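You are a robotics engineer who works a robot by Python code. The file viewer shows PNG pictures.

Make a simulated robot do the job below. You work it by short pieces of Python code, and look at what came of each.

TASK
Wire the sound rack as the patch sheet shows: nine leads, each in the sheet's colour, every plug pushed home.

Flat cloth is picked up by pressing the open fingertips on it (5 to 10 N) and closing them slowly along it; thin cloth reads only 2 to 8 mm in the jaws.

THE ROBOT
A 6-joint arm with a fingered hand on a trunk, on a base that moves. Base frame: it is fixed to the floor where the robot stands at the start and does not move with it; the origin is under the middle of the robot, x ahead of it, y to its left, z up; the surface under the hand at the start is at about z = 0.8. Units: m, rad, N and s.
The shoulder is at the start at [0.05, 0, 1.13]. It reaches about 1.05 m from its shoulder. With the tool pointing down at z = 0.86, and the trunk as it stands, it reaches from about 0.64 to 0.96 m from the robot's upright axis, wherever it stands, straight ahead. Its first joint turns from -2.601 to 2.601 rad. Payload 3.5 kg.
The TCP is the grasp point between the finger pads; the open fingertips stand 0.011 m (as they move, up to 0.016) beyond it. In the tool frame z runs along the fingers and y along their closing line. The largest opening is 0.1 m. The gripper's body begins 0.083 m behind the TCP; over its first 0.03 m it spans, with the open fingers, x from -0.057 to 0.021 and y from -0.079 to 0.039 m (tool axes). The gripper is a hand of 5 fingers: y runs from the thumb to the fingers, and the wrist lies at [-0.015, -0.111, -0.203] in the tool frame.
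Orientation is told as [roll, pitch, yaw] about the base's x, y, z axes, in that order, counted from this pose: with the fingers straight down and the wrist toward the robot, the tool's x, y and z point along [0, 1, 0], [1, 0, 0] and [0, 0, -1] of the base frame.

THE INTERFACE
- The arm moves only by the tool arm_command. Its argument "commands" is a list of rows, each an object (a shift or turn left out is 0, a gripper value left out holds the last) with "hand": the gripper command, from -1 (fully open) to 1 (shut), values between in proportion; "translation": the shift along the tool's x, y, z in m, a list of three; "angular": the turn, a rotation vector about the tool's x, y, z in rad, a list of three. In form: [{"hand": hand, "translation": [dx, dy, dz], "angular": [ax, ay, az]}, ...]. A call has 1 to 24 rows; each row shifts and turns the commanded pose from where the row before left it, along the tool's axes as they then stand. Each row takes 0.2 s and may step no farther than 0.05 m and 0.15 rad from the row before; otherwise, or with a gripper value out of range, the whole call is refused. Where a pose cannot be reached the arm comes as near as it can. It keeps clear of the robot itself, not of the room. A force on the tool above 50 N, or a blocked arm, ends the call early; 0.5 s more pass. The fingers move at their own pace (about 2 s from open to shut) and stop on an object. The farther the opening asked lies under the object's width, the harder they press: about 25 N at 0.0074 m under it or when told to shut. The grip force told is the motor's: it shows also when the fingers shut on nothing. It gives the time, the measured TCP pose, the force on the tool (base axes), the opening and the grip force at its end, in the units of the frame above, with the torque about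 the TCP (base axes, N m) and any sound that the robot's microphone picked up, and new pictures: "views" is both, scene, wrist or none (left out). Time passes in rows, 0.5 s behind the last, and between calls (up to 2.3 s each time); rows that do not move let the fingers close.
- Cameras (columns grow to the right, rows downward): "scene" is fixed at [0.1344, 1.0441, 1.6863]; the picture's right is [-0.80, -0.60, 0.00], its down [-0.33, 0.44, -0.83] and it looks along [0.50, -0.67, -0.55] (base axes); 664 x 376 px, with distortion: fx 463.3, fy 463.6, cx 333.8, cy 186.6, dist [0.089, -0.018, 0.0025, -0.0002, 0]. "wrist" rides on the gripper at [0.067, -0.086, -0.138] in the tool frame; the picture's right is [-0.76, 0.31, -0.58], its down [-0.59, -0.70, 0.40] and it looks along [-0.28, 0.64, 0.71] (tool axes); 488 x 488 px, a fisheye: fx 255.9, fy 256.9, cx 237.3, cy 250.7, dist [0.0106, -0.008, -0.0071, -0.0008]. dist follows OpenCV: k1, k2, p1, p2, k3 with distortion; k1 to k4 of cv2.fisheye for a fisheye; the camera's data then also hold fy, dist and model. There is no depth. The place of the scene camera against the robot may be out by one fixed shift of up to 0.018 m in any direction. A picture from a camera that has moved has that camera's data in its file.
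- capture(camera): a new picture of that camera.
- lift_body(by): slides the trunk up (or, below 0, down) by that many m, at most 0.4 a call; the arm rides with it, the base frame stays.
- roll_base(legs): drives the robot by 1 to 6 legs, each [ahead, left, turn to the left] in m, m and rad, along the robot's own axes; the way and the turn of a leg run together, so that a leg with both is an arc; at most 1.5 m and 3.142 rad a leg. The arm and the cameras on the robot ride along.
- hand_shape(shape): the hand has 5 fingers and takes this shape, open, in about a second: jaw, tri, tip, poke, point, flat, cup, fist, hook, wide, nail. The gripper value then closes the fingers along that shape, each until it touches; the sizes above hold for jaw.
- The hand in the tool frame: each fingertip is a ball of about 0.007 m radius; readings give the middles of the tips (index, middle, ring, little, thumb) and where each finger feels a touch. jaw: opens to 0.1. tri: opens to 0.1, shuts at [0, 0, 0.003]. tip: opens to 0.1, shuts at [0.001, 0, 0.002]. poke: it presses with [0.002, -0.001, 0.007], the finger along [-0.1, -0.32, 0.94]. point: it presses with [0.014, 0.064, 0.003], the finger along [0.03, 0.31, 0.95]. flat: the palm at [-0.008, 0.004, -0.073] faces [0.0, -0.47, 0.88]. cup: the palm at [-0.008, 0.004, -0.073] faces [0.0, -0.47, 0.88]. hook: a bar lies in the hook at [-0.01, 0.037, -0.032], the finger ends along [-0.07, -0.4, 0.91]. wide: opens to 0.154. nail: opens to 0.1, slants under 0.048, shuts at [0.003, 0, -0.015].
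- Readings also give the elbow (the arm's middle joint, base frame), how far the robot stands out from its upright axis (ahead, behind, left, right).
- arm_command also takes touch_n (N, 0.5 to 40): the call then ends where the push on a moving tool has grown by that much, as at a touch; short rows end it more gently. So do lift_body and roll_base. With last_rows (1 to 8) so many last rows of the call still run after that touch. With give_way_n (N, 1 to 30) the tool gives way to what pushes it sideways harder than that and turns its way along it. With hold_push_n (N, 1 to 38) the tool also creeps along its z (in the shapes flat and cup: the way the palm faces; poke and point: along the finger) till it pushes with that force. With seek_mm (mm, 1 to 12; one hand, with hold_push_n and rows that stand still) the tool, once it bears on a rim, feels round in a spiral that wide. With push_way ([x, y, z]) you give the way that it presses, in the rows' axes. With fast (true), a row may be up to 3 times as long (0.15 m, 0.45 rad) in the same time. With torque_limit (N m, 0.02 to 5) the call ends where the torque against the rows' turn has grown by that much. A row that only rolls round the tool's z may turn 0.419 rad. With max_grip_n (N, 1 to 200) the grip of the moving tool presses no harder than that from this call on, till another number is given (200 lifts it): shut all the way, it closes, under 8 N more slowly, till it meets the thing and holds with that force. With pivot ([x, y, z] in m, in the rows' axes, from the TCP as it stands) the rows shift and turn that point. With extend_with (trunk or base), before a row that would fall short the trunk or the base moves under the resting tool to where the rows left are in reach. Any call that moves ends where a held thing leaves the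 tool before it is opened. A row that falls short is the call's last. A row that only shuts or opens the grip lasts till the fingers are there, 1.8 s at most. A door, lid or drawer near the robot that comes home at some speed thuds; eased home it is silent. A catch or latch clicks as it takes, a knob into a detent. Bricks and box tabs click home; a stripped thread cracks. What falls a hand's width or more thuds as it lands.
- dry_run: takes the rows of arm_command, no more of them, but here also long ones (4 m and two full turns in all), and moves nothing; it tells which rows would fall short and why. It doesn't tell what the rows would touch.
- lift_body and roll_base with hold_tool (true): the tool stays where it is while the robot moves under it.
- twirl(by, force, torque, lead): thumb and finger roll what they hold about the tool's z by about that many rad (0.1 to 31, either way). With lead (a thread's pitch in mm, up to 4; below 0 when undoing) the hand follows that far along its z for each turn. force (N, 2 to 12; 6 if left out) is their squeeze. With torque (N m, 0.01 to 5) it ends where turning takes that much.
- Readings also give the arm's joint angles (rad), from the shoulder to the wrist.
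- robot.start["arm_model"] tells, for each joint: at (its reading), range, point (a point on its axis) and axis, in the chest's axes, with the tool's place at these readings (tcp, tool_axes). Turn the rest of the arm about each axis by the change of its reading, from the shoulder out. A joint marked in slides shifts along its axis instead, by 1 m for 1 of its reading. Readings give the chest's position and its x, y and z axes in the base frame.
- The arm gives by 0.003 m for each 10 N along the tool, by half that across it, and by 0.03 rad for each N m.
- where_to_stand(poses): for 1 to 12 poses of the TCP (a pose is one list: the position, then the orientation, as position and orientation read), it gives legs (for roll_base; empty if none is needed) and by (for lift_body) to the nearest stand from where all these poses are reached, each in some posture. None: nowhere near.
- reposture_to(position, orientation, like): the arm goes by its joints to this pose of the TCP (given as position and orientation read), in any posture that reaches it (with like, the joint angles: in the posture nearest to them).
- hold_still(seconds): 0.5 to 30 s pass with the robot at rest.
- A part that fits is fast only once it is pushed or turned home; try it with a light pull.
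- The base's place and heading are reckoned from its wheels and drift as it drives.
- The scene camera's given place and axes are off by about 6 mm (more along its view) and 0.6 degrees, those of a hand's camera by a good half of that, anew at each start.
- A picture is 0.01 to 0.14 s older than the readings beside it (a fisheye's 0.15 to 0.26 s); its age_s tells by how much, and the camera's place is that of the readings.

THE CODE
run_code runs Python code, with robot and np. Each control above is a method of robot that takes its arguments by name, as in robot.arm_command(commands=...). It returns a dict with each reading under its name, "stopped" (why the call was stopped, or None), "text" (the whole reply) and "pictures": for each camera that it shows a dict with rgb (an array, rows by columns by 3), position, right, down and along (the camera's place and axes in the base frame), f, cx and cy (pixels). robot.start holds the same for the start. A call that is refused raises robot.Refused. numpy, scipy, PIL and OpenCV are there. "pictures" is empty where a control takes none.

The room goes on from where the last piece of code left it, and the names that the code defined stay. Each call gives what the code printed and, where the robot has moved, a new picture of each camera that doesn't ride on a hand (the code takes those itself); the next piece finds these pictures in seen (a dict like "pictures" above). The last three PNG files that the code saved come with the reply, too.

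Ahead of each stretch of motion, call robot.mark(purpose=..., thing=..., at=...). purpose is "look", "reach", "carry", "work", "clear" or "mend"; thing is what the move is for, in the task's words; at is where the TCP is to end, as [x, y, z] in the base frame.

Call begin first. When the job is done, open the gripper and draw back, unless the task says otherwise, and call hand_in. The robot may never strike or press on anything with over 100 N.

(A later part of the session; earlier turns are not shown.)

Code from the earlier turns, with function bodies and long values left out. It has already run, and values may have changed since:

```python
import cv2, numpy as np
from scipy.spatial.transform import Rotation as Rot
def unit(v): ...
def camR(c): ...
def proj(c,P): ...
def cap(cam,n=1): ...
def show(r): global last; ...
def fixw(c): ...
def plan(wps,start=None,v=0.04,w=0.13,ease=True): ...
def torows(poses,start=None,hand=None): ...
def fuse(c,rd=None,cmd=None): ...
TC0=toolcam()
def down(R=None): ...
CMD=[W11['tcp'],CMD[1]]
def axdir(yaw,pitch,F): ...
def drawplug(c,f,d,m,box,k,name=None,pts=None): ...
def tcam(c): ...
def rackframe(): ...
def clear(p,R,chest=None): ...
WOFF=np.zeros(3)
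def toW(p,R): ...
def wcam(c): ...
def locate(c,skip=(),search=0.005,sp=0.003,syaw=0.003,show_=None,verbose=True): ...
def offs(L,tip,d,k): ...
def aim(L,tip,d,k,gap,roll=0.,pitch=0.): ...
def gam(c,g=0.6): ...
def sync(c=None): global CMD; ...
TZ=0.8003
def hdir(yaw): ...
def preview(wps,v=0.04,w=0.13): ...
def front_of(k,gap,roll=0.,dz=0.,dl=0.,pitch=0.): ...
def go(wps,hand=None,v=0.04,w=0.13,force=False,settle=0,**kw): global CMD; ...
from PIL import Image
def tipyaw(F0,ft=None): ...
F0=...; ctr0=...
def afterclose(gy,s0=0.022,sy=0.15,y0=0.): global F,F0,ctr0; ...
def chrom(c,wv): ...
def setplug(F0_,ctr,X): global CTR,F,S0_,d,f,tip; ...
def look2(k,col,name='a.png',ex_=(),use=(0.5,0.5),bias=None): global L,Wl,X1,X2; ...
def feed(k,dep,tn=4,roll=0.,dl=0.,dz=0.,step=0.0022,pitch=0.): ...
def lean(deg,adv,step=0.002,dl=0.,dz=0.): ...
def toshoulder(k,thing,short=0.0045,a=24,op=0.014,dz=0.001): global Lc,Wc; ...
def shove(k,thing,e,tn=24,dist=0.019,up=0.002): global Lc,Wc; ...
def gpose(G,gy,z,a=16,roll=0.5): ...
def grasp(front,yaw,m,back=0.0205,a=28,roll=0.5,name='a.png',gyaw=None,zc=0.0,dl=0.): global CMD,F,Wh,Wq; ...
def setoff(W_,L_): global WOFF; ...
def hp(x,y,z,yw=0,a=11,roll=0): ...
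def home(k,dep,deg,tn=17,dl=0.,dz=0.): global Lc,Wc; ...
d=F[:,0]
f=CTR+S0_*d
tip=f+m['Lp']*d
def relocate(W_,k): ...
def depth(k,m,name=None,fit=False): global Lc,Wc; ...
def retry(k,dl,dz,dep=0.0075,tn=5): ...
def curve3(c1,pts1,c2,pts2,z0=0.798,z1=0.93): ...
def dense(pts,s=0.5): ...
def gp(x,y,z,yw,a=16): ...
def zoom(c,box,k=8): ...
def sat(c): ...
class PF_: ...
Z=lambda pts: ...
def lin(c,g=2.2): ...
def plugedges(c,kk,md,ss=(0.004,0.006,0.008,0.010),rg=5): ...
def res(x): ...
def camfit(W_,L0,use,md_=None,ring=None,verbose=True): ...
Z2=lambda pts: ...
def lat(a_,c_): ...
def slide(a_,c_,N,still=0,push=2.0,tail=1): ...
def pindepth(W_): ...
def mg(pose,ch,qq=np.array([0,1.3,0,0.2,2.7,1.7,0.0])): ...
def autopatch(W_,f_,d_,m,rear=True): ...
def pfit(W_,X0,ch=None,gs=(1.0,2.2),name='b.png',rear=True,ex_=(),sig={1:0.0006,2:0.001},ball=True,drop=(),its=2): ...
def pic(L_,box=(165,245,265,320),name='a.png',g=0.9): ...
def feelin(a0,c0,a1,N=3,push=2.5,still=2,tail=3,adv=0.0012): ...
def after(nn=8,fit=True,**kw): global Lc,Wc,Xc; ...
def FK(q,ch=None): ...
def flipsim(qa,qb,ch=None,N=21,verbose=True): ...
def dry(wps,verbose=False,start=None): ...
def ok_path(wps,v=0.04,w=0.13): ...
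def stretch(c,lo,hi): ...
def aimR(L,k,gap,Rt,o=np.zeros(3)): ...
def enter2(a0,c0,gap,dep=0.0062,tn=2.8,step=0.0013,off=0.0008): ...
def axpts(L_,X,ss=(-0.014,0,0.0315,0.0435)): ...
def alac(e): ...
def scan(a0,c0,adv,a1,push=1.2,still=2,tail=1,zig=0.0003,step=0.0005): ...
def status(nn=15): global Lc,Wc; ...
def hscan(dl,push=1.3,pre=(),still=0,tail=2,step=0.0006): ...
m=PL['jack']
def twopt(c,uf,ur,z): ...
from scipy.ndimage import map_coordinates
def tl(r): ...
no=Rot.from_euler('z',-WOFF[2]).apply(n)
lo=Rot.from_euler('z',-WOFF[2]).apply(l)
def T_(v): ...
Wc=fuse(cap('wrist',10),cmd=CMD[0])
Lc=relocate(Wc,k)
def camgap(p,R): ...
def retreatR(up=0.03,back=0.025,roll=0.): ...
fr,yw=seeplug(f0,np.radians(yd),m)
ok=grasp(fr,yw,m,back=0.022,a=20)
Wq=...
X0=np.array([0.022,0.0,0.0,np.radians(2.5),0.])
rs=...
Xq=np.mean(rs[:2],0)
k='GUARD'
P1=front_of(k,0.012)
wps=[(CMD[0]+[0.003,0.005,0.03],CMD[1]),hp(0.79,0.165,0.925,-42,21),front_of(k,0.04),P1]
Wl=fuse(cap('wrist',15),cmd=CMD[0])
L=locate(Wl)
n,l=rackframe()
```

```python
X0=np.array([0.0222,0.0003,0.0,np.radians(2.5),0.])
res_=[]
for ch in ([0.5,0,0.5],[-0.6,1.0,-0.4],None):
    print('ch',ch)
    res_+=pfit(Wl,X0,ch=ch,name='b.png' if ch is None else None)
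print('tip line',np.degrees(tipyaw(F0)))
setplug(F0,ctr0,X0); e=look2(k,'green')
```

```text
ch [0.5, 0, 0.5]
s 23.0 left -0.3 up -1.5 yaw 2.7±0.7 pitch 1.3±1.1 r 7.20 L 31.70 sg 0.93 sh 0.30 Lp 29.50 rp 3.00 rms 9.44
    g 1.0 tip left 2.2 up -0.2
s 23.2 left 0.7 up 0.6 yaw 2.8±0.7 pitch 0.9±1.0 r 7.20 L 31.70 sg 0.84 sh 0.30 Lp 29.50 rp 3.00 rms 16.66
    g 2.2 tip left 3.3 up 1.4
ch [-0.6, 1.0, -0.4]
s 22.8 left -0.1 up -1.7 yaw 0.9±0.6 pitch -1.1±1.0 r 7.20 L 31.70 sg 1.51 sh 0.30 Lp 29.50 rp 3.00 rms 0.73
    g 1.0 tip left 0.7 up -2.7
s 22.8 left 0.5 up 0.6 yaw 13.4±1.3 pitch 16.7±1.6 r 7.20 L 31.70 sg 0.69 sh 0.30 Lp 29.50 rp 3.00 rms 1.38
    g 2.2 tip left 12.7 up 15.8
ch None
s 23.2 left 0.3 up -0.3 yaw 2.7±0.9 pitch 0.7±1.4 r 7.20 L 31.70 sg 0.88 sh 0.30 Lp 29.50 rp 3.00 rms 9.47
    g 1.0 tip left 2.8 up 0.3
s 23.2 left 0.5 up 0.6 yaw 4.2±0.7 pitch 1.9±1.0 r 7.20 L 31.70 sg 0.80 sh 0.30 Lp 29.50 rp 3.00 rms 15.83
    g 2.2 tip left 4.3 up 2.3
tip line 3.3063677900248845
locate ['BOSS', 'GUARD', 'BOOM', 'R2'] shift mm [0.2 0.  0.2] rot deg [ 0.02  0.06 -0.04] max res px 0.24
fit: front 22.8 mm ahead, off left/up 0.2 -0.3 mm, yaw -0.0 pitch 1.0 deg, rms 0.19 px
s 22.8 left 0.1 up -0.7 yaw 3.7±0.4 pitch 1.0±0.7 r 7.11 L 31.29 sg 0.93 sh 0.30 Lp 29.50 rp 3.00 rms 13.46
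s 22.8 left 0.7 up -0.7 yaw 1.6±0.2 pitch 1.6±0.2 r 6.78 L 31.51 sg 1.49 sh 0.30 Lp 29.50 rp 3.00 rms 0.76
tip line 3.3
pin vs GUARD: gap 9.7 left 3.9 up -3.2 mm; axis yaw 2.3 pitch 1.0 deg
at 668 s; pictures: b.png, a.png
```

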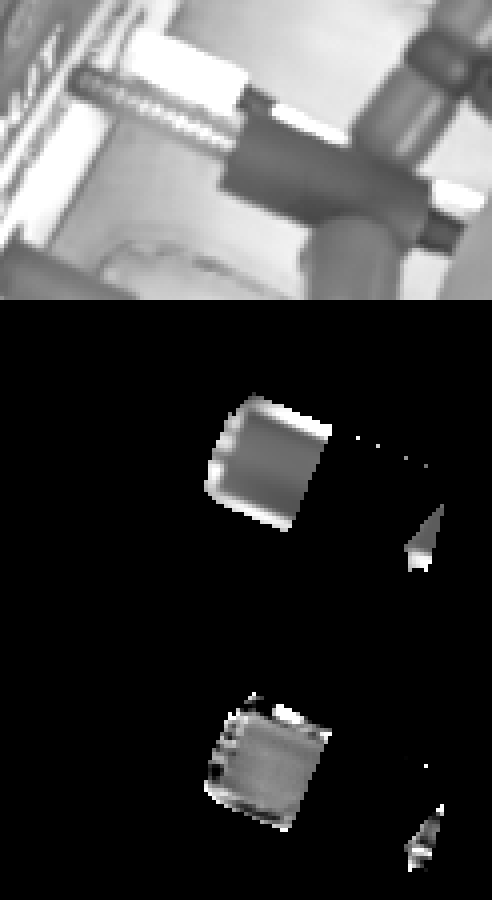

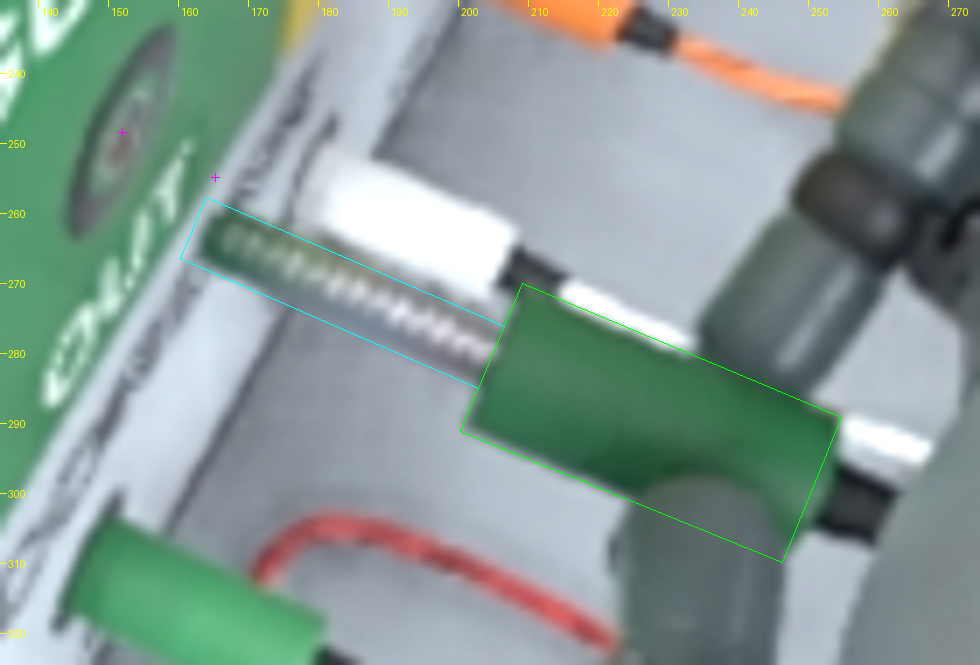

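```python
X=np.array([0.0227,0.0002,-0.0005,np.radians(2.9),np.radians(0.7)]); setplug(F0,ctr0,X); offs(L,tip,d,k)
def near(gap=0.003,roll=0.):
    global Wc,Lc
    a1=aim(L,tip,d,k,gap,roll); ps=plan([a1],v=0.004,w=0.04,ease=False)
    show(robot.arm_command(commands=torows(ps))); sync()
    Wc=fuse(cap('wrist',12),cmd=CMD[0]); Lc=relocate(Wc,k); e=offs(Lc,tip,d,k); pic(Lc,box=(150,240,270,320),g=0.8); return e
def enter3(e,dep=0.010,tn=2.6,dl=0.,dz=0.):
    global Wc,Lc,no,lo
    no=Rot.from_euler('z',-WOFF[2]).apply(n); lo=Rot.from_euler('z',-WOFF[2]).apply(l)
    gap=-e@n; c=(-e@l+dl)*lo+np.array([0,0,-e[2]+dz]); pre=max(0.0003,gap-0.002)
    N1=int(round((gap-pre+0.004)/0.0008)); N2=int(round((dep-0.004)/0.0015))
    rows=[T_(c+pre*no)]+[T_(0.0008*no)]*N1+[T_(0.0015*no)]*N2
    show(robot.arm_command(commands=rows,touch_n=tn)); sync()
    Wc=fuse(cap('wrist',10),cmd=CMD[0]); Lc=relocate(Wc,k); e=offs(Lc,tip,d,k); pic(Lc,box=(150,240,270,320),g=0.8); return e
robot.mark(purpose='work',thing='green lead: plug into GUARD OUT',at=[float(x) for x in aim(L,tip,d,k,-m['Lp'])[0]])
e=near()
```

```text
pin vs GUARD: gap 9.8 left 3.9 up -3.5 mm; axis yaw 2.5 pitch 0.4 deg
t 669.0 stop: None | p [0.9456, 0.1865, 0.9261] o [0.332, -0.007, -1.594] F [0.3, 0.1, 0.0] T [0.03, 0.0, -0.04] open 0.0091 grip 4.5 
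   q [0.33, 1.435, 0.0, 0.225, -0.625, -1.007, 1.592] chest [0.1601, 0.5352, 1.2076]
   >> touch: [[0.004, 0.0068, -0.0142], -, -, -, [0.0033, -0.0075, -0.0137]]
   >> joints allow a turn about the tool's z of: [1.047, -0.873]
pin vs GUARD: gap 3.9 left -0.4 up 0.8 mm; axis yaw 0.5 pitch -0.1 deg
at 669 s; pictures: scene, a.png
```

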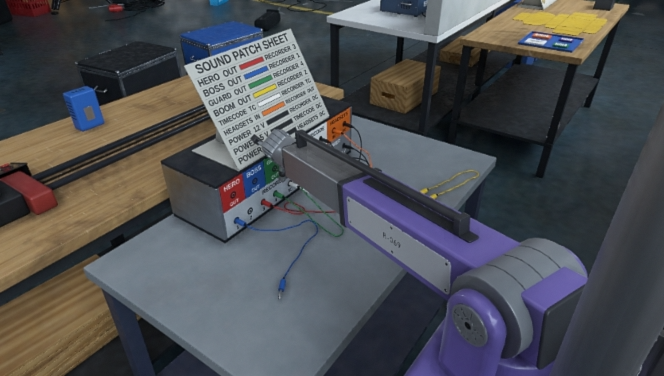

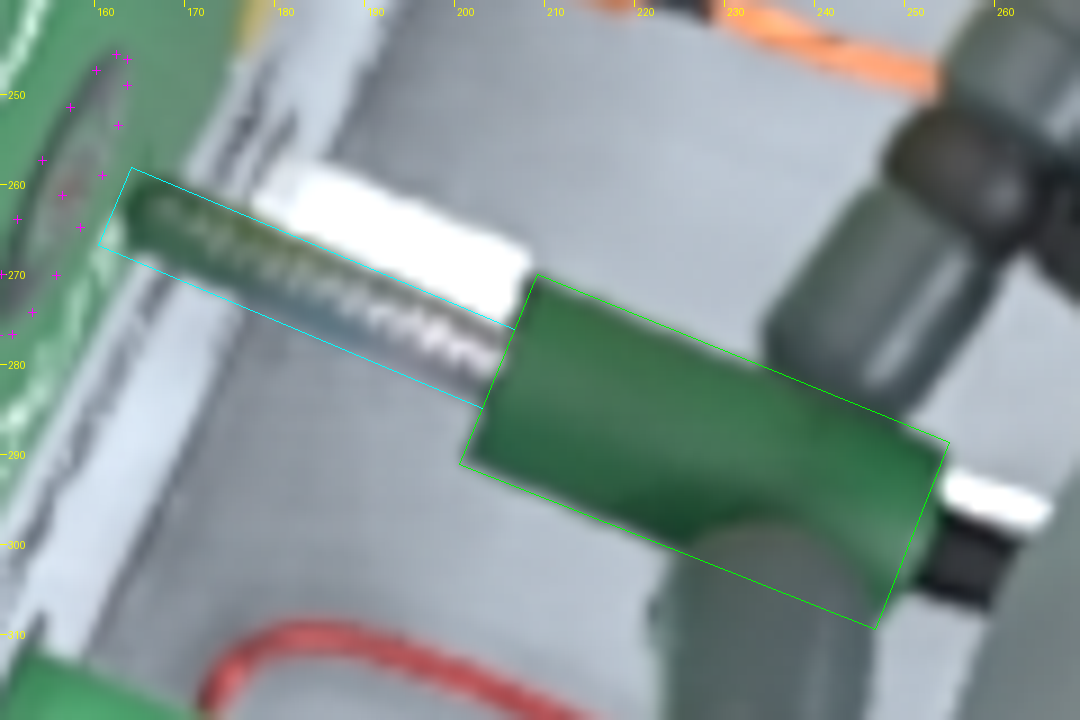

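```python
e=enter3(e,dz=0.0003,dl=0.0001)
```

```text
t 671.6 stop: stopped in row 9: the force on the tool changed by as much as was asked; the commanded pose now lies on the row's line, as far along as the tool got | p [0.9485, 0.1866, 0.9257] o [0.332, -0.007, -1.594] F [-1.8, 0.1, 0.2] T [-0.02, 0.0, -0.01] open 0.0088 grip 8.0 
   q [0.328, 1.436, 0.0, 0.229, -0.625, -1.009, 1.592] chest [0.1599, 0.5352, 1.2076]
   >> touch: [[0.0046, 0.0071, -0.0155], -, -, -, [0.0031, -0.0066, -0.0139]]
   >> joints allow a turn about the tool's z of: [1.047, -0.873]
   >> stopped in row 9: the force on the tool changed by as much as was asked; the commanded pose now lies on the row's line, as far along as the tool got
pin vs GUARD: gap -0.5 left -0.1 up 1.5 mm; axis yaw 0.4 pitch -0.1 deg
at 672 s; pictures: scene, a.png
```

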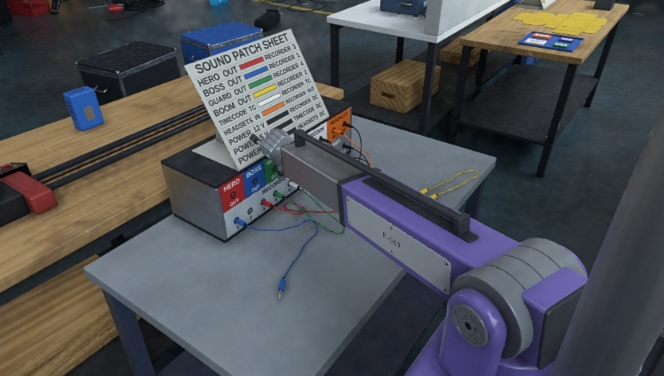

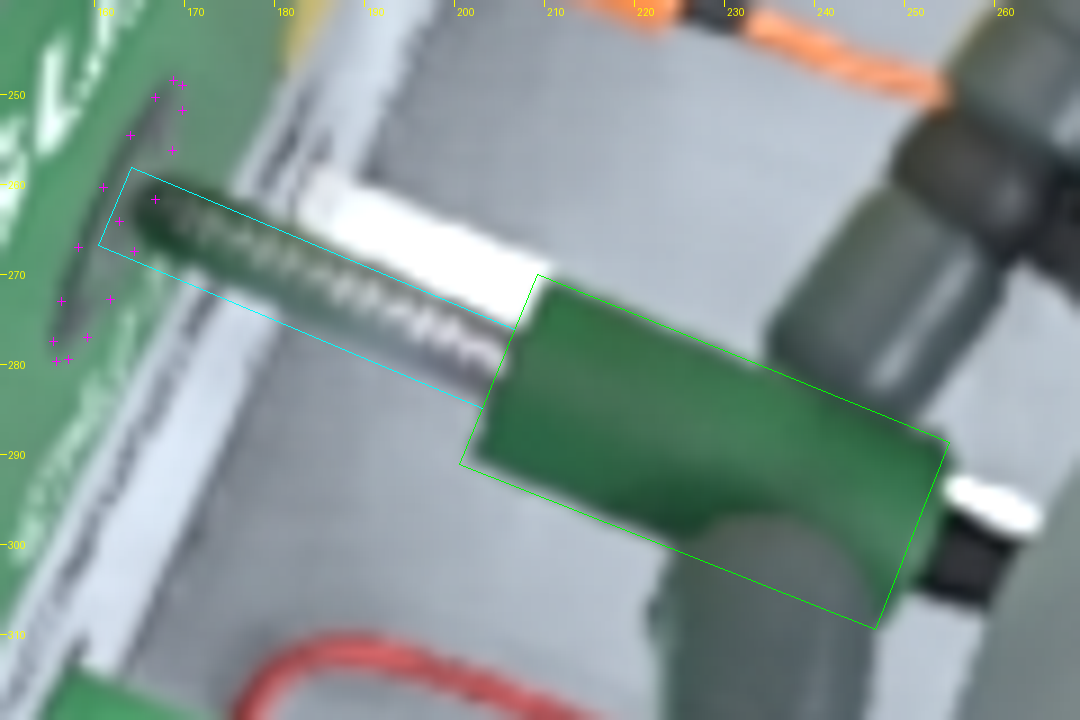

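```python
Wc=fuse(cap('wrist',25),cmd=CMD[0]); Lc=locate(Wc,skip=[k])
for nm,W_,L_ in (('l',Wl,L),('c',Wc,Lc)):
    c0=wcam(W_); t_=fixw(TC0); R_=camR(c0).T@camR(t_); o={'R':R_,'tcp':c0['position']-R_@t_['position']}
    print(nm,'odo:',end=' '); offs(o,tip,d,k); print(nm,'vis:',end=' '); offs(L_,tip,d,k)
X0=np.array([0.0222,0.0002,-0.0005,np.radians(2.9),np.radians(0.7)])
for ch in ([0.5,0,0.5],None):
    pfit(Wc,X0,ch=ch,name=None)
Image.fromarray(zoom(gam(Wc,0.8),(145,235,205,295),16)).save('b.png')
```

```text
locate ['BOSS'] shift mm [0.5 0.2 0. ] rot deg [ 0. -0.  0.] max res px 0.0
l odo: pin vs GUARD: gap 9.8 left 3.9 up -3.6 mm; axis yaw 2.6 pitch 0.5 deg
l vis: pin vs GUARD: gap 9.8 left 3.9 up -3.5 mm; axis yaw 2.5 pitch 0.4 deg
c odo: pin vs GUARD: gap -0.1 left -0.3 up 1.5 mm; axis yaw 0.4 pitch -0.1 deg
c vis: pin vs GUARD: gap -0.5 left -0.1 up 1.5 mm; axis yaw 0.4 pitch -0.1 deg
s 22.3 left -1.0 up -2.5 yaw 1.9±0.5 pitch 1.9±0.9 r 7.20 L 31.70 sg 1.07 sh 0.30 Lp 29.50 rp 3.00 rms 5.46
    g 1.0 tip left 0.7 up -0.8
s 22.3 left -0.2 up -1.3 yaw 4.1±0.6 pitch 6.1±0.9 r 7.20 L 31.70 sg 0.99 sh 0.30 Lp 29.50 rp 3.00 rms 8.89
    g 2.2 tip left 3.4 up 4.2
s 22.4 left -1.1 up -2.6 yaw 2.3±0.7 pitch 2.5±1.0 r 7.20 L 31.70 sg 1.04 sh 0.30 Lp 29.50 rp 3.00 rms 5.86
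    g 1.0 tip left 1.0 up -0.4
s 22.3 left -0.5 up -1.8 yaw 3.4±0.6 pitch 4.9±0.8 r 7.20 L 31.70 sg 0.99 sh 0.30 Lp 29.50 rp 3.00 rms 8.86
    g 2.2 tip left 2.6 up 2.7
at 672 s; pictures: b.png
```

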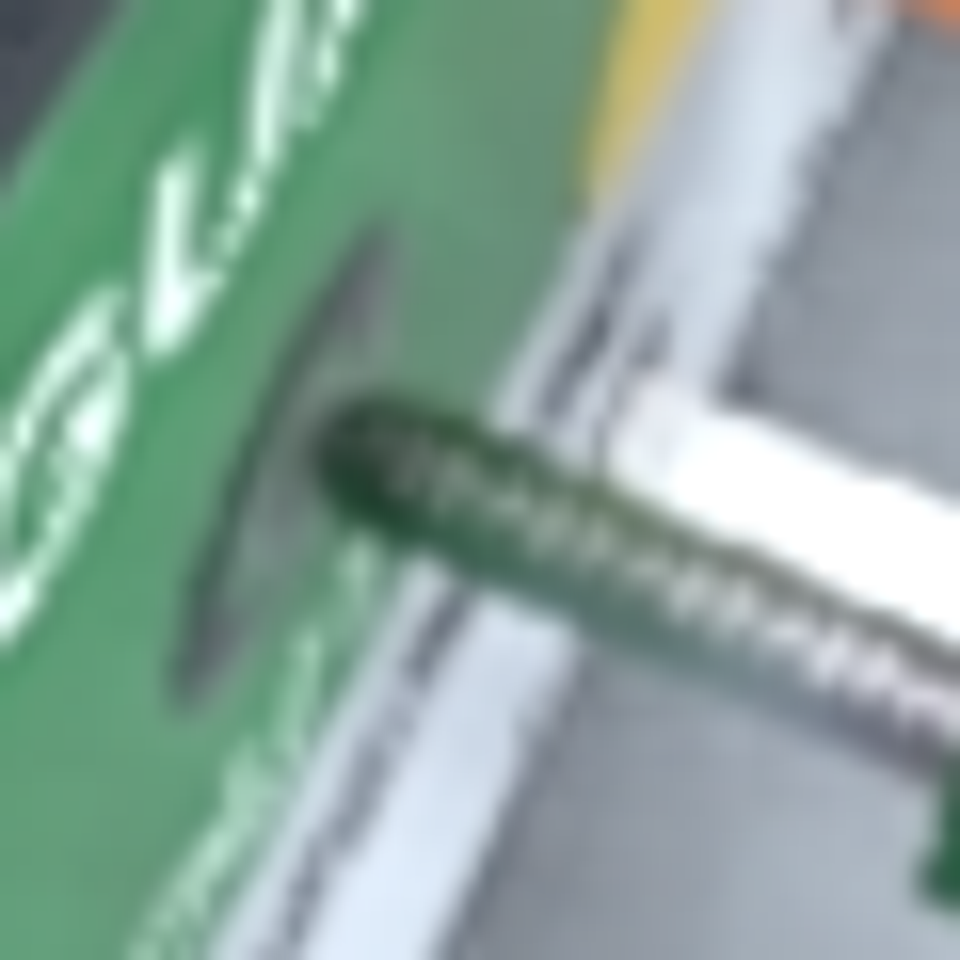

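```python
hscan(0.003,push=1.4,tail=2)
Wc=fuse(cap('wrist',20),cmd=CMD[0]); Lc=relocate(Wc,k); e=offs(Lc,tip,d,k); pic(Lc,box=(150,240,270,320),g=0.8)
Image.fromarray(zoom(gam(Wc,0.8),(145,235,205,295),16)).save('b.png')
```

```text
t 673.1 stop: None | p [0.949, 0.1896, 0.9259] o [0.332, -0.007, -1.596] F [-0.8, 0.3, 0.4] T [-0.01, 0.0, -0.05] open 0.0086 grip 4.7 
   q [0.325, 1.435, 0.0, 0.229, -0.627, -1.011, 1.597] chest [0.1599, 0.5352, 1.2076]
   >> mean force: [-1.38, -0.48, -0.22]
   >> touch: [[0.0046, 0.0069, -0.013], -, -, -, [0.0029, -0.0079, -0.014]]
   >> joints allow a turn about the tool's z of: [1.047, -0.873]
pin vs GUARD: gap -0.3 left 2.2 up 0.5 mm; axis yaw 0.4 pitch -0.1 deg
at 673 s; pictures: scene, a.png, b.png
```

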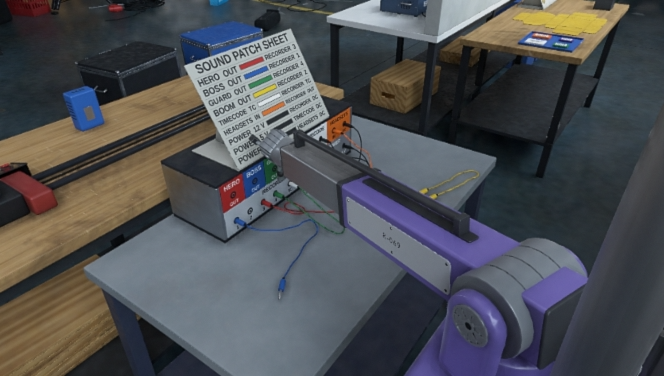

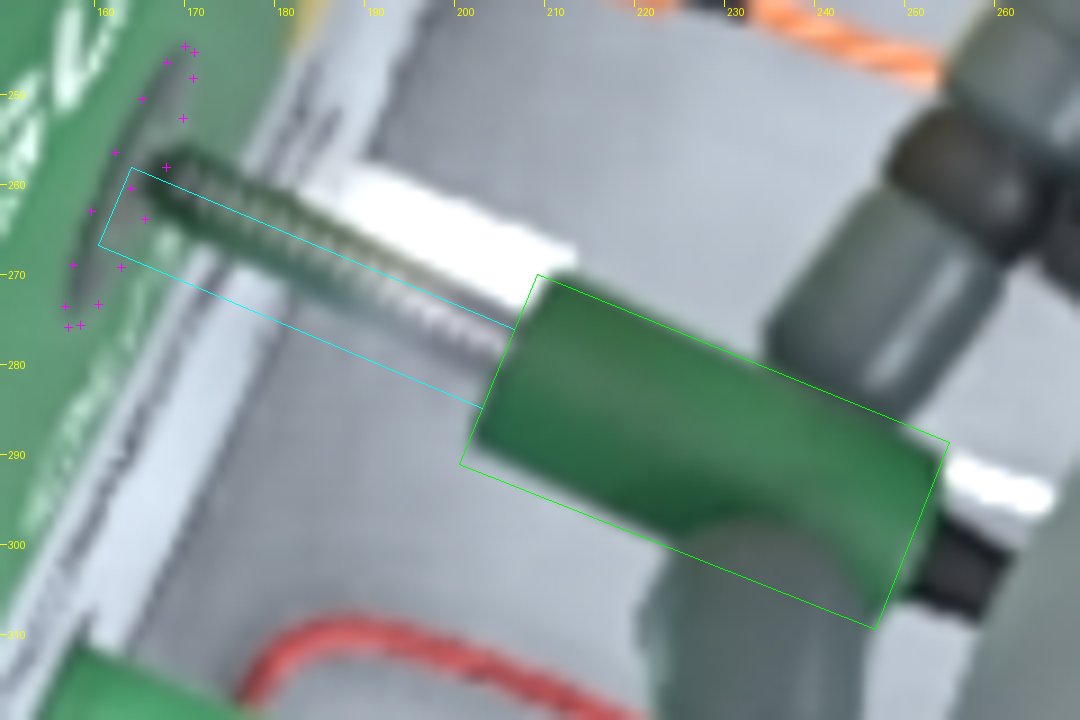

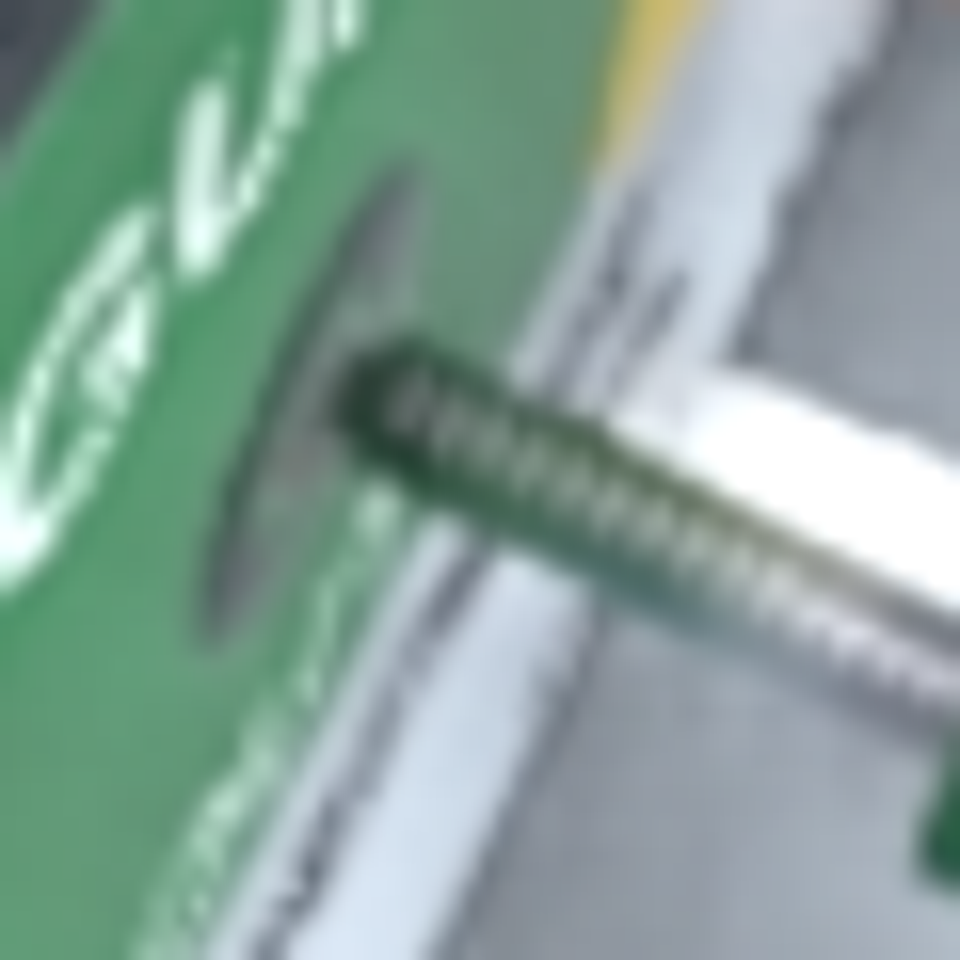

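```python
show(robot.arm_command(commands=[T_(-0.0016*no-0.001*lo),T_(-0.0012*lo+np.array([0,0,-0.0018]))])); sync()
Wc=fuse(cap('wrist',20),cmd=CMD[0]); Lc=relocate(Wc,k); e=offs(Lc,tip,d,k)
X0=np.array([0.0222,0.0002,-0.0005,np.radians(2.0),np.radians(0.7)]); rs=[]
for ch in ([0.5,0,0.5],None):
    rs+=pfit(Wc,X0,ch=ch,name=None)
pic(Lc,box=(150,240,270,320),g=0.8)
Image.fromarray(zoom(gam(Wc,0.8),(145,235,205,295),16)).save('b.png')
```

```text
t 674.0 stop: None | p [0.9479, 0.1863, 0.9239] o [0.332, -0.007, -1.594] F [0.9, 0.5, 0.3] T [-0.02, -0.01, -0.01] open 0.0085 grip 4.7 
   q [0.326, 1.433, 0.0, 0.229, -0.627, -1.007, 1.595] chest [0.1601, 0.5352, 1.2076]
   >> touch: [[0.0046, 0.0077, -0.0145], -, -, -, [0.0023, -0.0072, -0.0136]]
   >> joints allow a turn about the tool's z of: [1.047, -0.873]
pin vs GUARD: gap 0.5 left 0.6 up -1.1 mm; axis yaw 0.4 pitch -0.1 deg
s 22.3 left -0.1 up -1.5 yaw -4.3±0.6 pitch -6.9±1.0 r 7.20 L 31.70 sg 1.04 sh 0.30 Lp 29.50 rp 3.00 rms 7.02
    g 1.0 tip left -4.0 up -7.7
s 22.5 left 0.1 up -0.8 yaw -2.0±0.6 pitch -3.7±1.0 r 7.20 L 31.70 sg 0.91 sh 0.30 Lp 29.50 rp 3.00 rms 15.37
    g 2.2 tip left -1.6 up -4.1
s 22.3 left -0.1 up -1.5 yaw -3.9±0.7 pitch -6.1±1.0 r 7.20 L 31.70 sg 1.01 sh 0.30 Lp 29.50 rp 3.00 rms 7.06
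    g 1.0 tip left -3.6 up -7.1
s 22.4 left 0.5 up 0.3 yaw -3.4±0.7 pitch -7.1±1.1 r 7.20 L 31.70 sg 0.87 sh 0.30 Lp 29.50 rp 3.00 rms 15.00
    g 2.2 tip left -2.6 up -6.1
at 674 s; pictures: scene, a.png, b.png
```

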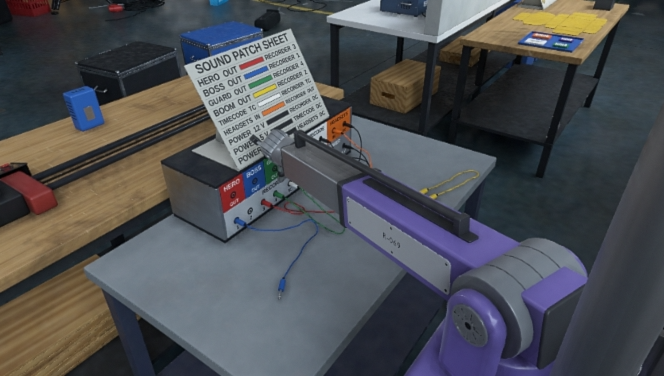

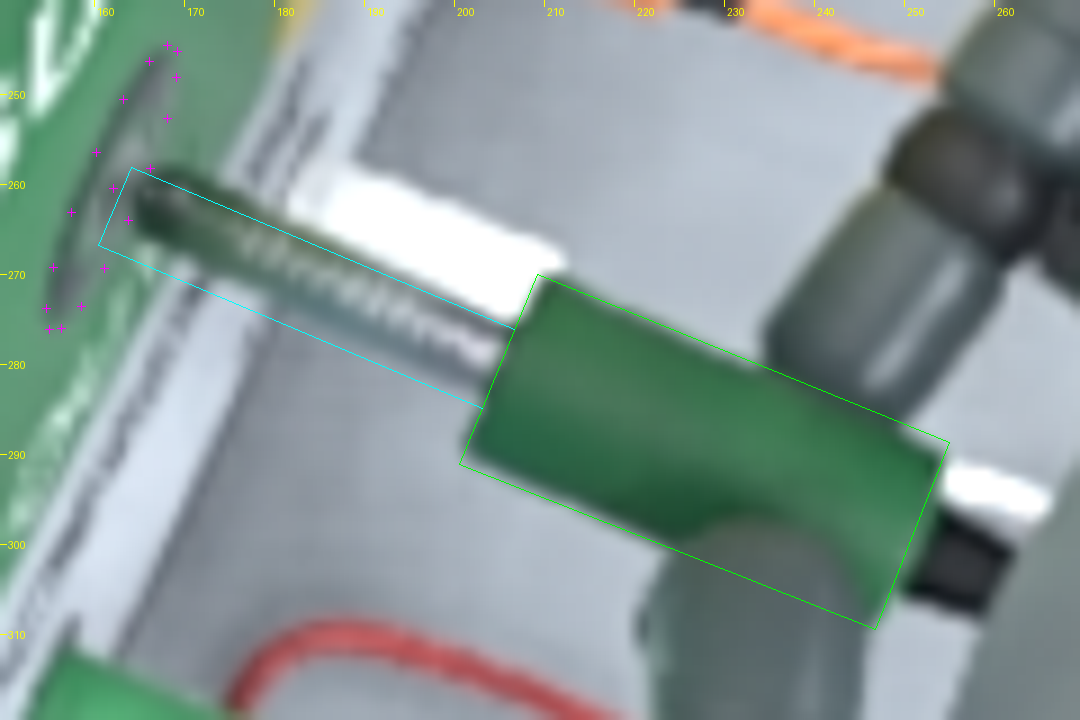

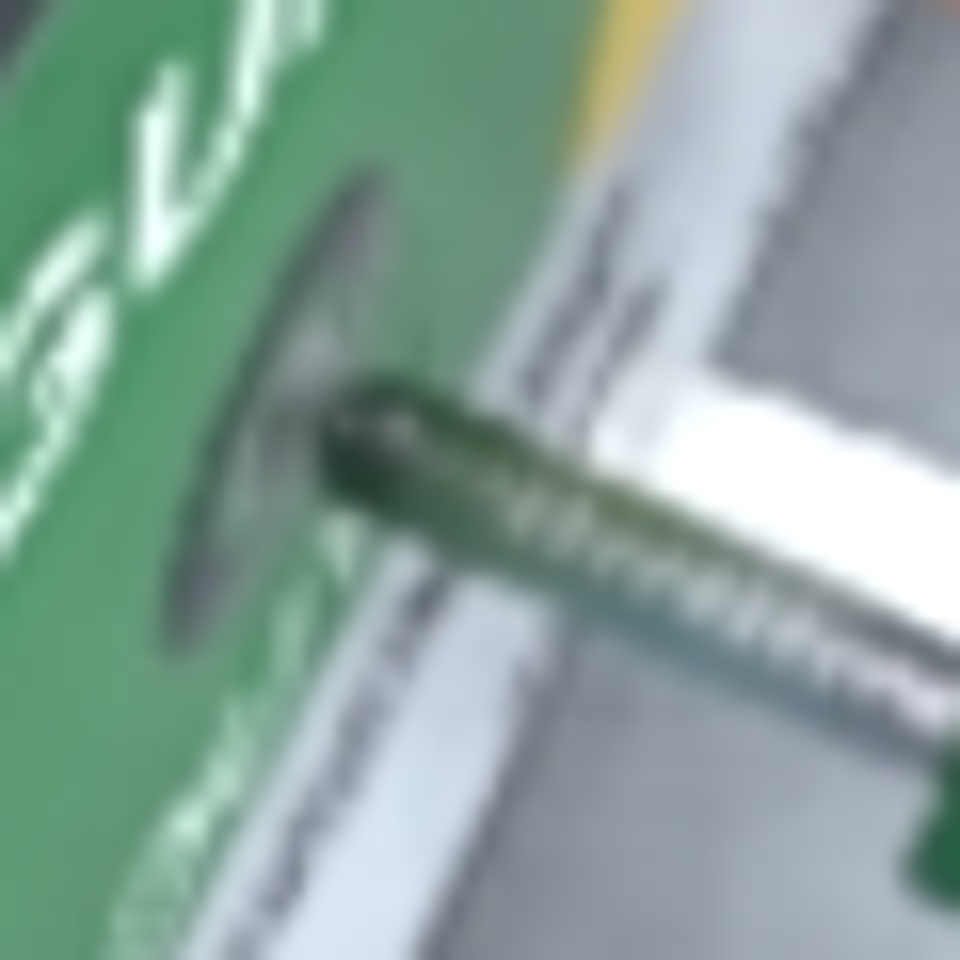

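```python
def pinprof(W_,X,lab=''):
    c=tcam(W_); dd=axdir(X[3],X[4],F0); f_=ctr0+F0@[0,X[1],X[2]]+X[0]*dd
    ut,uf,ur=proj(c,[f_+m['Lp']*dd,f_,f_-m['L']*dd]); print(lab,'tip',ut.round(1),'front',uf.round(1),'rear',ur.round(1),'len %.2f %.2f'%(np.linalg.norm(ut-uf),np.linalg.norm(uf-ur)))
    return ut,uf
XA=np.array([0.0222,0.0002,-0.0005,np.radians(1.7),np.radians(0.5)]); XB=np.array([0.0223,-0.0001,-0.0015,np.radians(-3.5),np.radians(-6.1)])
pinprof(Wc,XA,'A'); pinprof(Wc,XB,'B'); pinprof(Wl,X,'l')
def straight(W_,X,k_=14):
    ut,uf=pinprof(W_,X); t=unit(uf-ut); nn=np.array([-t[1],t[0]])
    a=np.arange(-50,60,1/k_*1.0); b=np.arange(-15,15,1/k_*1.0); A,B=np.meshgrid(a,b)
    U=uf[0]+A*t[0]+B*nn[0]; V=uf[1]+A*t[1]+B*nn[1]
    im=np.stack([map_coordinates(gam(W_,0.8)['rgb'][...,i],[V,U],order=3) for i in range(3)],-1); im=np.clip(im,0,255).astype(np.uint8)
    for x in (-45,0,45): im[:,int((x+50)*k_)][::6]=(255,0,255)
    return im
Image.fromarray(np.vstack([straight(Wl,X,10),straight(Wc,XA,10),straight(Wq,Xq,10)])).save('a.png')
```

```text
A tip [163.6 261.6] front [205.8 280.3] rear [251.6 299.6] len 46.13 49.64
B tip [166.9 261.9] front [206.2 280.2] rear [251.1 300.1] len 43.39 49.16
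l tip [162.2 262.4] front [204.9 280.5] rear [250.9 299.1] len 46.31 49.63
 tip [162.2 262.4] front [204.9 280.5] rear [250.9 299.1] len 46.31 49.63
 tip [163.6 261.6] front [205.8 280.3] rear [251.6 299.6] len 46.13 49.64
 tip [164.7 259.5] front [206.2 279. ] rear [251.6 299.2] len 45.87 49.73
at 674 s; pictures: a.png
```

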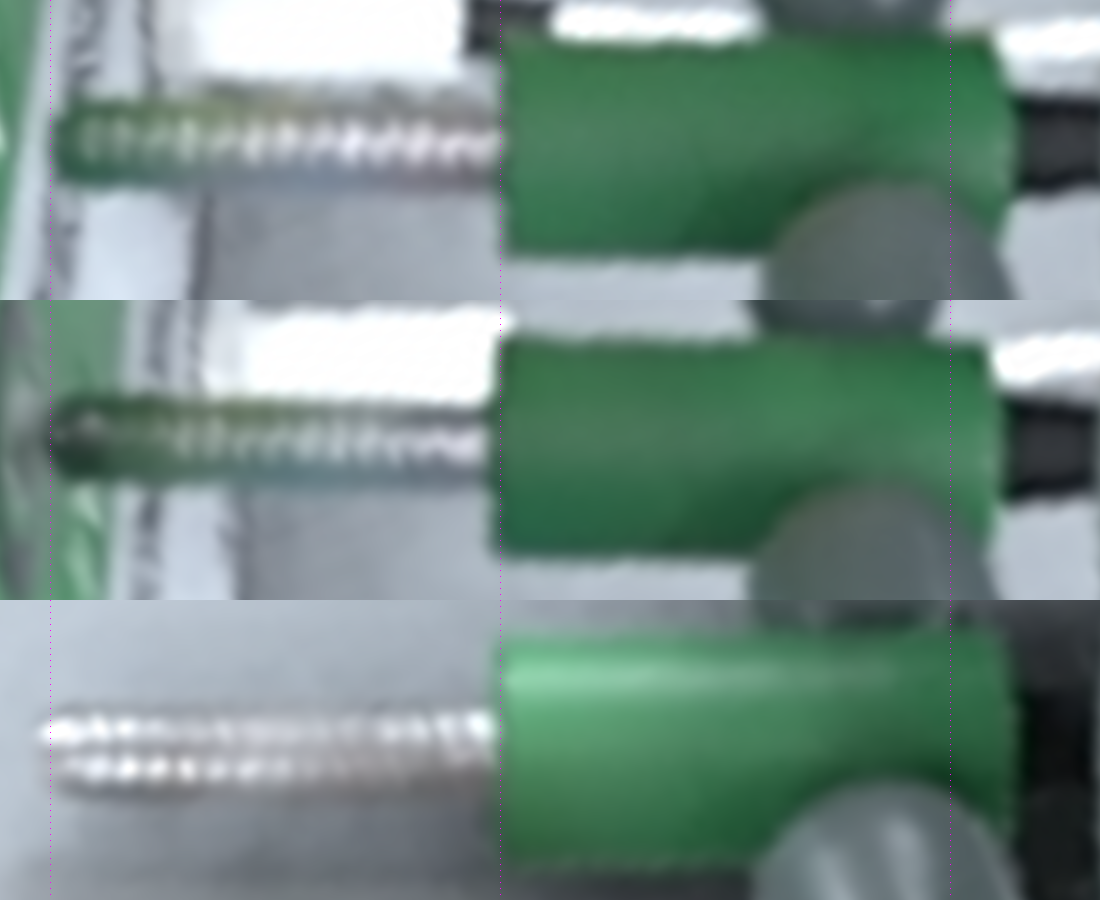

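```python
XC=np.array([0.0222,0.0,-0.001,np.radians(-0.8),np.radians(-3.8)]); setplug(F0,ctr0,XC); offs(Lc,tip,d,k)
Wprev=Wc; L=Lc; Wl_old=Wl; Wl=Wc
a1=aim(L,tip,d,k,0.003); ps=plan([(CMD[0]-0.001*no,CMD[1]),a1],v=0.004,w=0.04,ease=False)
show(robot.arm_command(commands=torows(ps))); sync()
Wc=fuse(cap('wrist',25),cmd=CMD[0]); Lc=relocate(Wc,k); e=offs(Lc,tip,d,k); print(Lc['obs'])
for ch in ([0.5,0,0.5],None): pfit(Wc,XC,ch=ch,name=None)
pic(Lc,box=(150,240,270,320),g=0.8)
Image.fromarray(np.vstack([straight(Wl_old,X,10),straight(Wprev,XC,10),straight(Wc,XC,10)])).save('b.png')
```

```text
pin vs GUARD: gap 1.2 left -3.0 up -5.6 mm; axis yaw -3.4 pitch -4.5 deg
t 675.1 stop: None | p [0.9472, 0.1869, 0.9243] o [0.413, 0.005, -1.537] F [-0.2, 0.7, 0.9] T [0.02, 0.02, 0.03] open 0.0085 grip 5.3 
   q [0.349, 1.424, 0.0, 0.211, -0.585, -0.894, 1.567] chest [0.16, 0.5352, 1.2076]
   >> touch: [[0.0044, 0.0072, -0.0146], -, -, -, [0.0026, -0.0076, -0.0144]]
   >> joints allow a turn about the tool's z of: [1.222, -0.698]
pin vs GUARD: gap 3.4 left -0.4 up 0.1 mm; axis yaw -0.4 pitch 0.1 deg
[('BOSS', array([ 92.7205, 377.537 ])), ('BOOM', array([208.9683, 188.8562])), ('R2', array([107.3032, 424.5545]))]
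s 22.0 left -0.3 up -2.0 yaw -2.9±0.6 pitch -8.0±1.0 r 7.20 L 31.70 sg 0.98 sh 0.30 Lp 29.50 rp 3.00 rms 9.21
    g 1.0 tip left -2.9 up -9.1
s 22.1 left -0.3 up -0.8 yaw -0.8±0.8 pitch -6.8±1.3 r 7.20 L 31.70 sg 0.85 sh 0.30 Lp 29.50 rp 3.00 rms 15.24
    g 2.2 tip left -1.0 up -6.9
s 21.9 left -0.3 up -1.5 yaw -2.5±0.7 pitch -8.4±1.1 r 7.20 L 31.70 sg 0.93 sh 0.30 Lp 29.50 rp 3.00 rms 10.45
    g 1.0 tip left -2.5 up -9.0
s 22.1 left -0.2 up -0.6 yaw -1.3±0.7 pitch -7.8±1.0 r 7.20 L 31.70 sg 0.86 sh 0.30 Lp 29.50 rp 3.00 rms 16.78
    g 2.2 tip left -1.4 up -7.6
 tip [162.2 262.4] front [204.9 280.5] rear [250.9 299.1] len 46.31 49.63
 tip [165.2 262.5] front [205.9 280.5] rear [251.6 299.7] len 44.59 49.50
 tip [165.2 262.5] front [205.9 280.5] rear [251.6 299.7] len 44.59 49.50
at 675 s; pictures: scene, a.png, b.png
```

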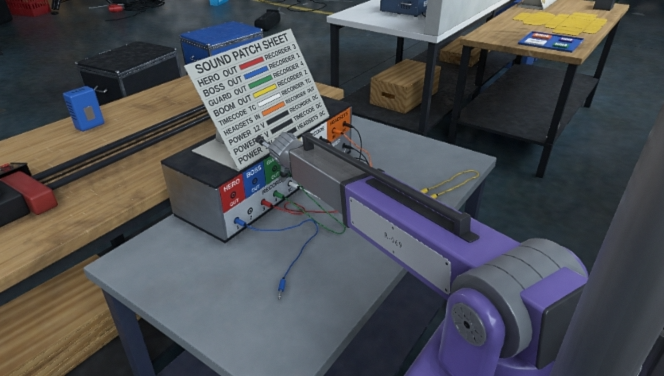

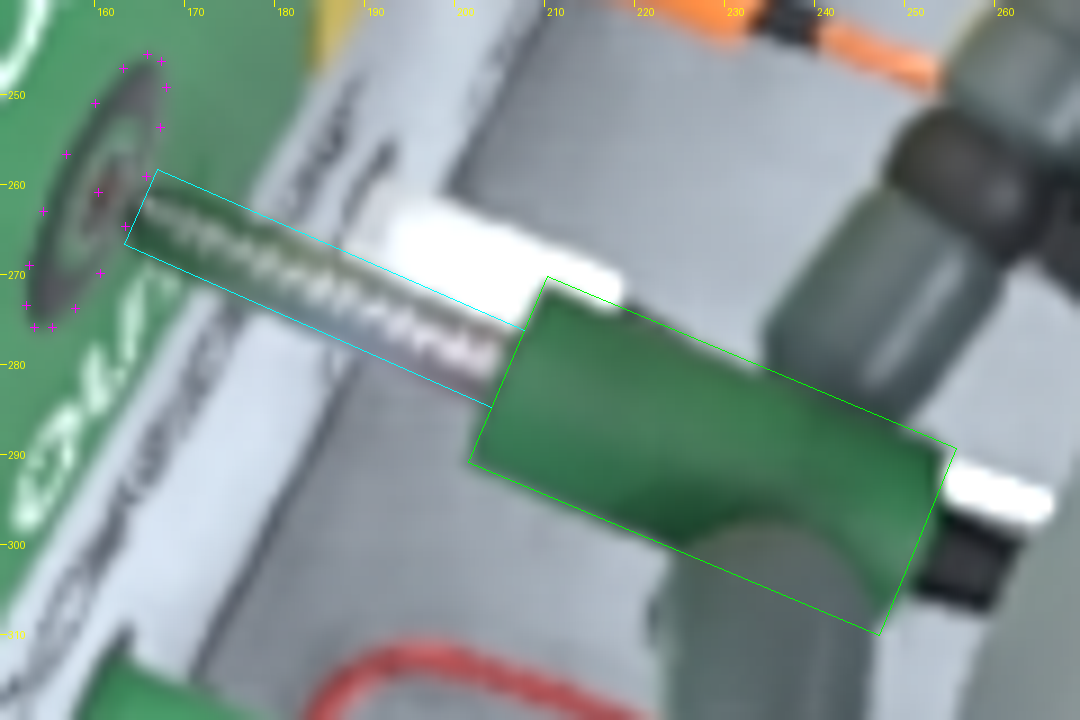

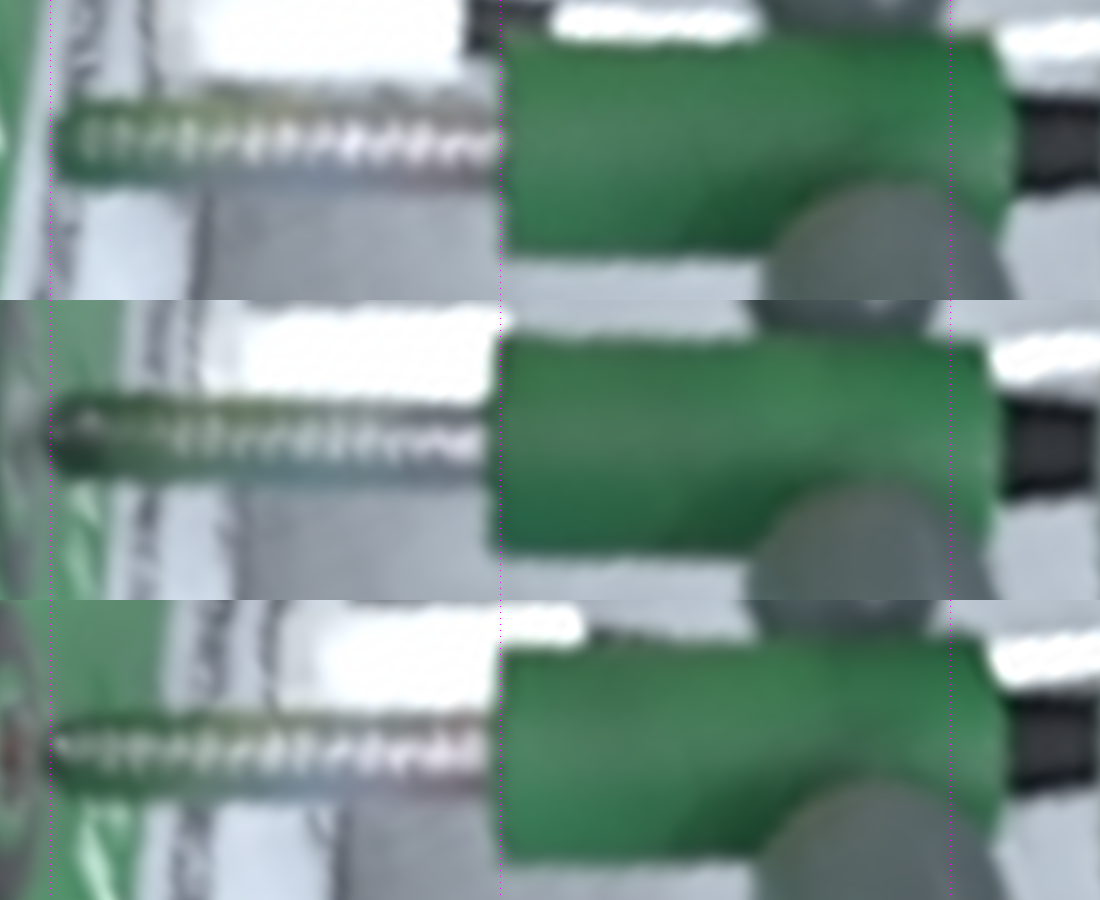

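```python
XD=np.array([0.0221,0.0,-0.001,np.radians(0.15),np.radians(-3.1)]); setplug(F0,ctr0,XD); e=offs(Lc,tip,d,k); L=Lc; Wl=Wc
e=enter3(e,tn=2.4)
Image.fromarray(zoom(gam(Wc,0.8),(145,235,205,295),16)).save('b.png')
```

```text
pin vs GUARD: gap 3.5 left 0.5 up 0.7 mm; axis yaw 0.5 pitch 0.8 deg
t 678.6 stop: stopped in row 13: the force on the tool changed by as much as was asked; the commanded pose now lies on the row's line, as far along as the tool got | p [0.9598, 0.1877, 0.9245] o [0.413, 0.005, -1.537] F [-1.0, 0.7, -0.1] T [0.0, -0.01, -0.02] open 0.0084 grip 6.7 
   q [0.342, 1.426, 0.0, 0.223, -0.588, -0.897, 1.574] chest [0.1598, 0.5352, 1.2076]
   >> touch: [[0.0028, 0.0068, -0.0141], -, -, -, [0.0019, -0.0079, -0.0137]]
   >> joints allow a turn about the tool's z of: [1.222, -0.698]
   >> stopped in row 13: the force on the tool changed by as much as was asked; the commanded pose now lies on the row's line, as far along as the tool got
pin vs GUARD: gap -8.9 left -0.2 up -0.2 mm; axis yaw 0.7 pitch 0.8 deg
at 679 s; pictures: scene, a.png, b.png
```

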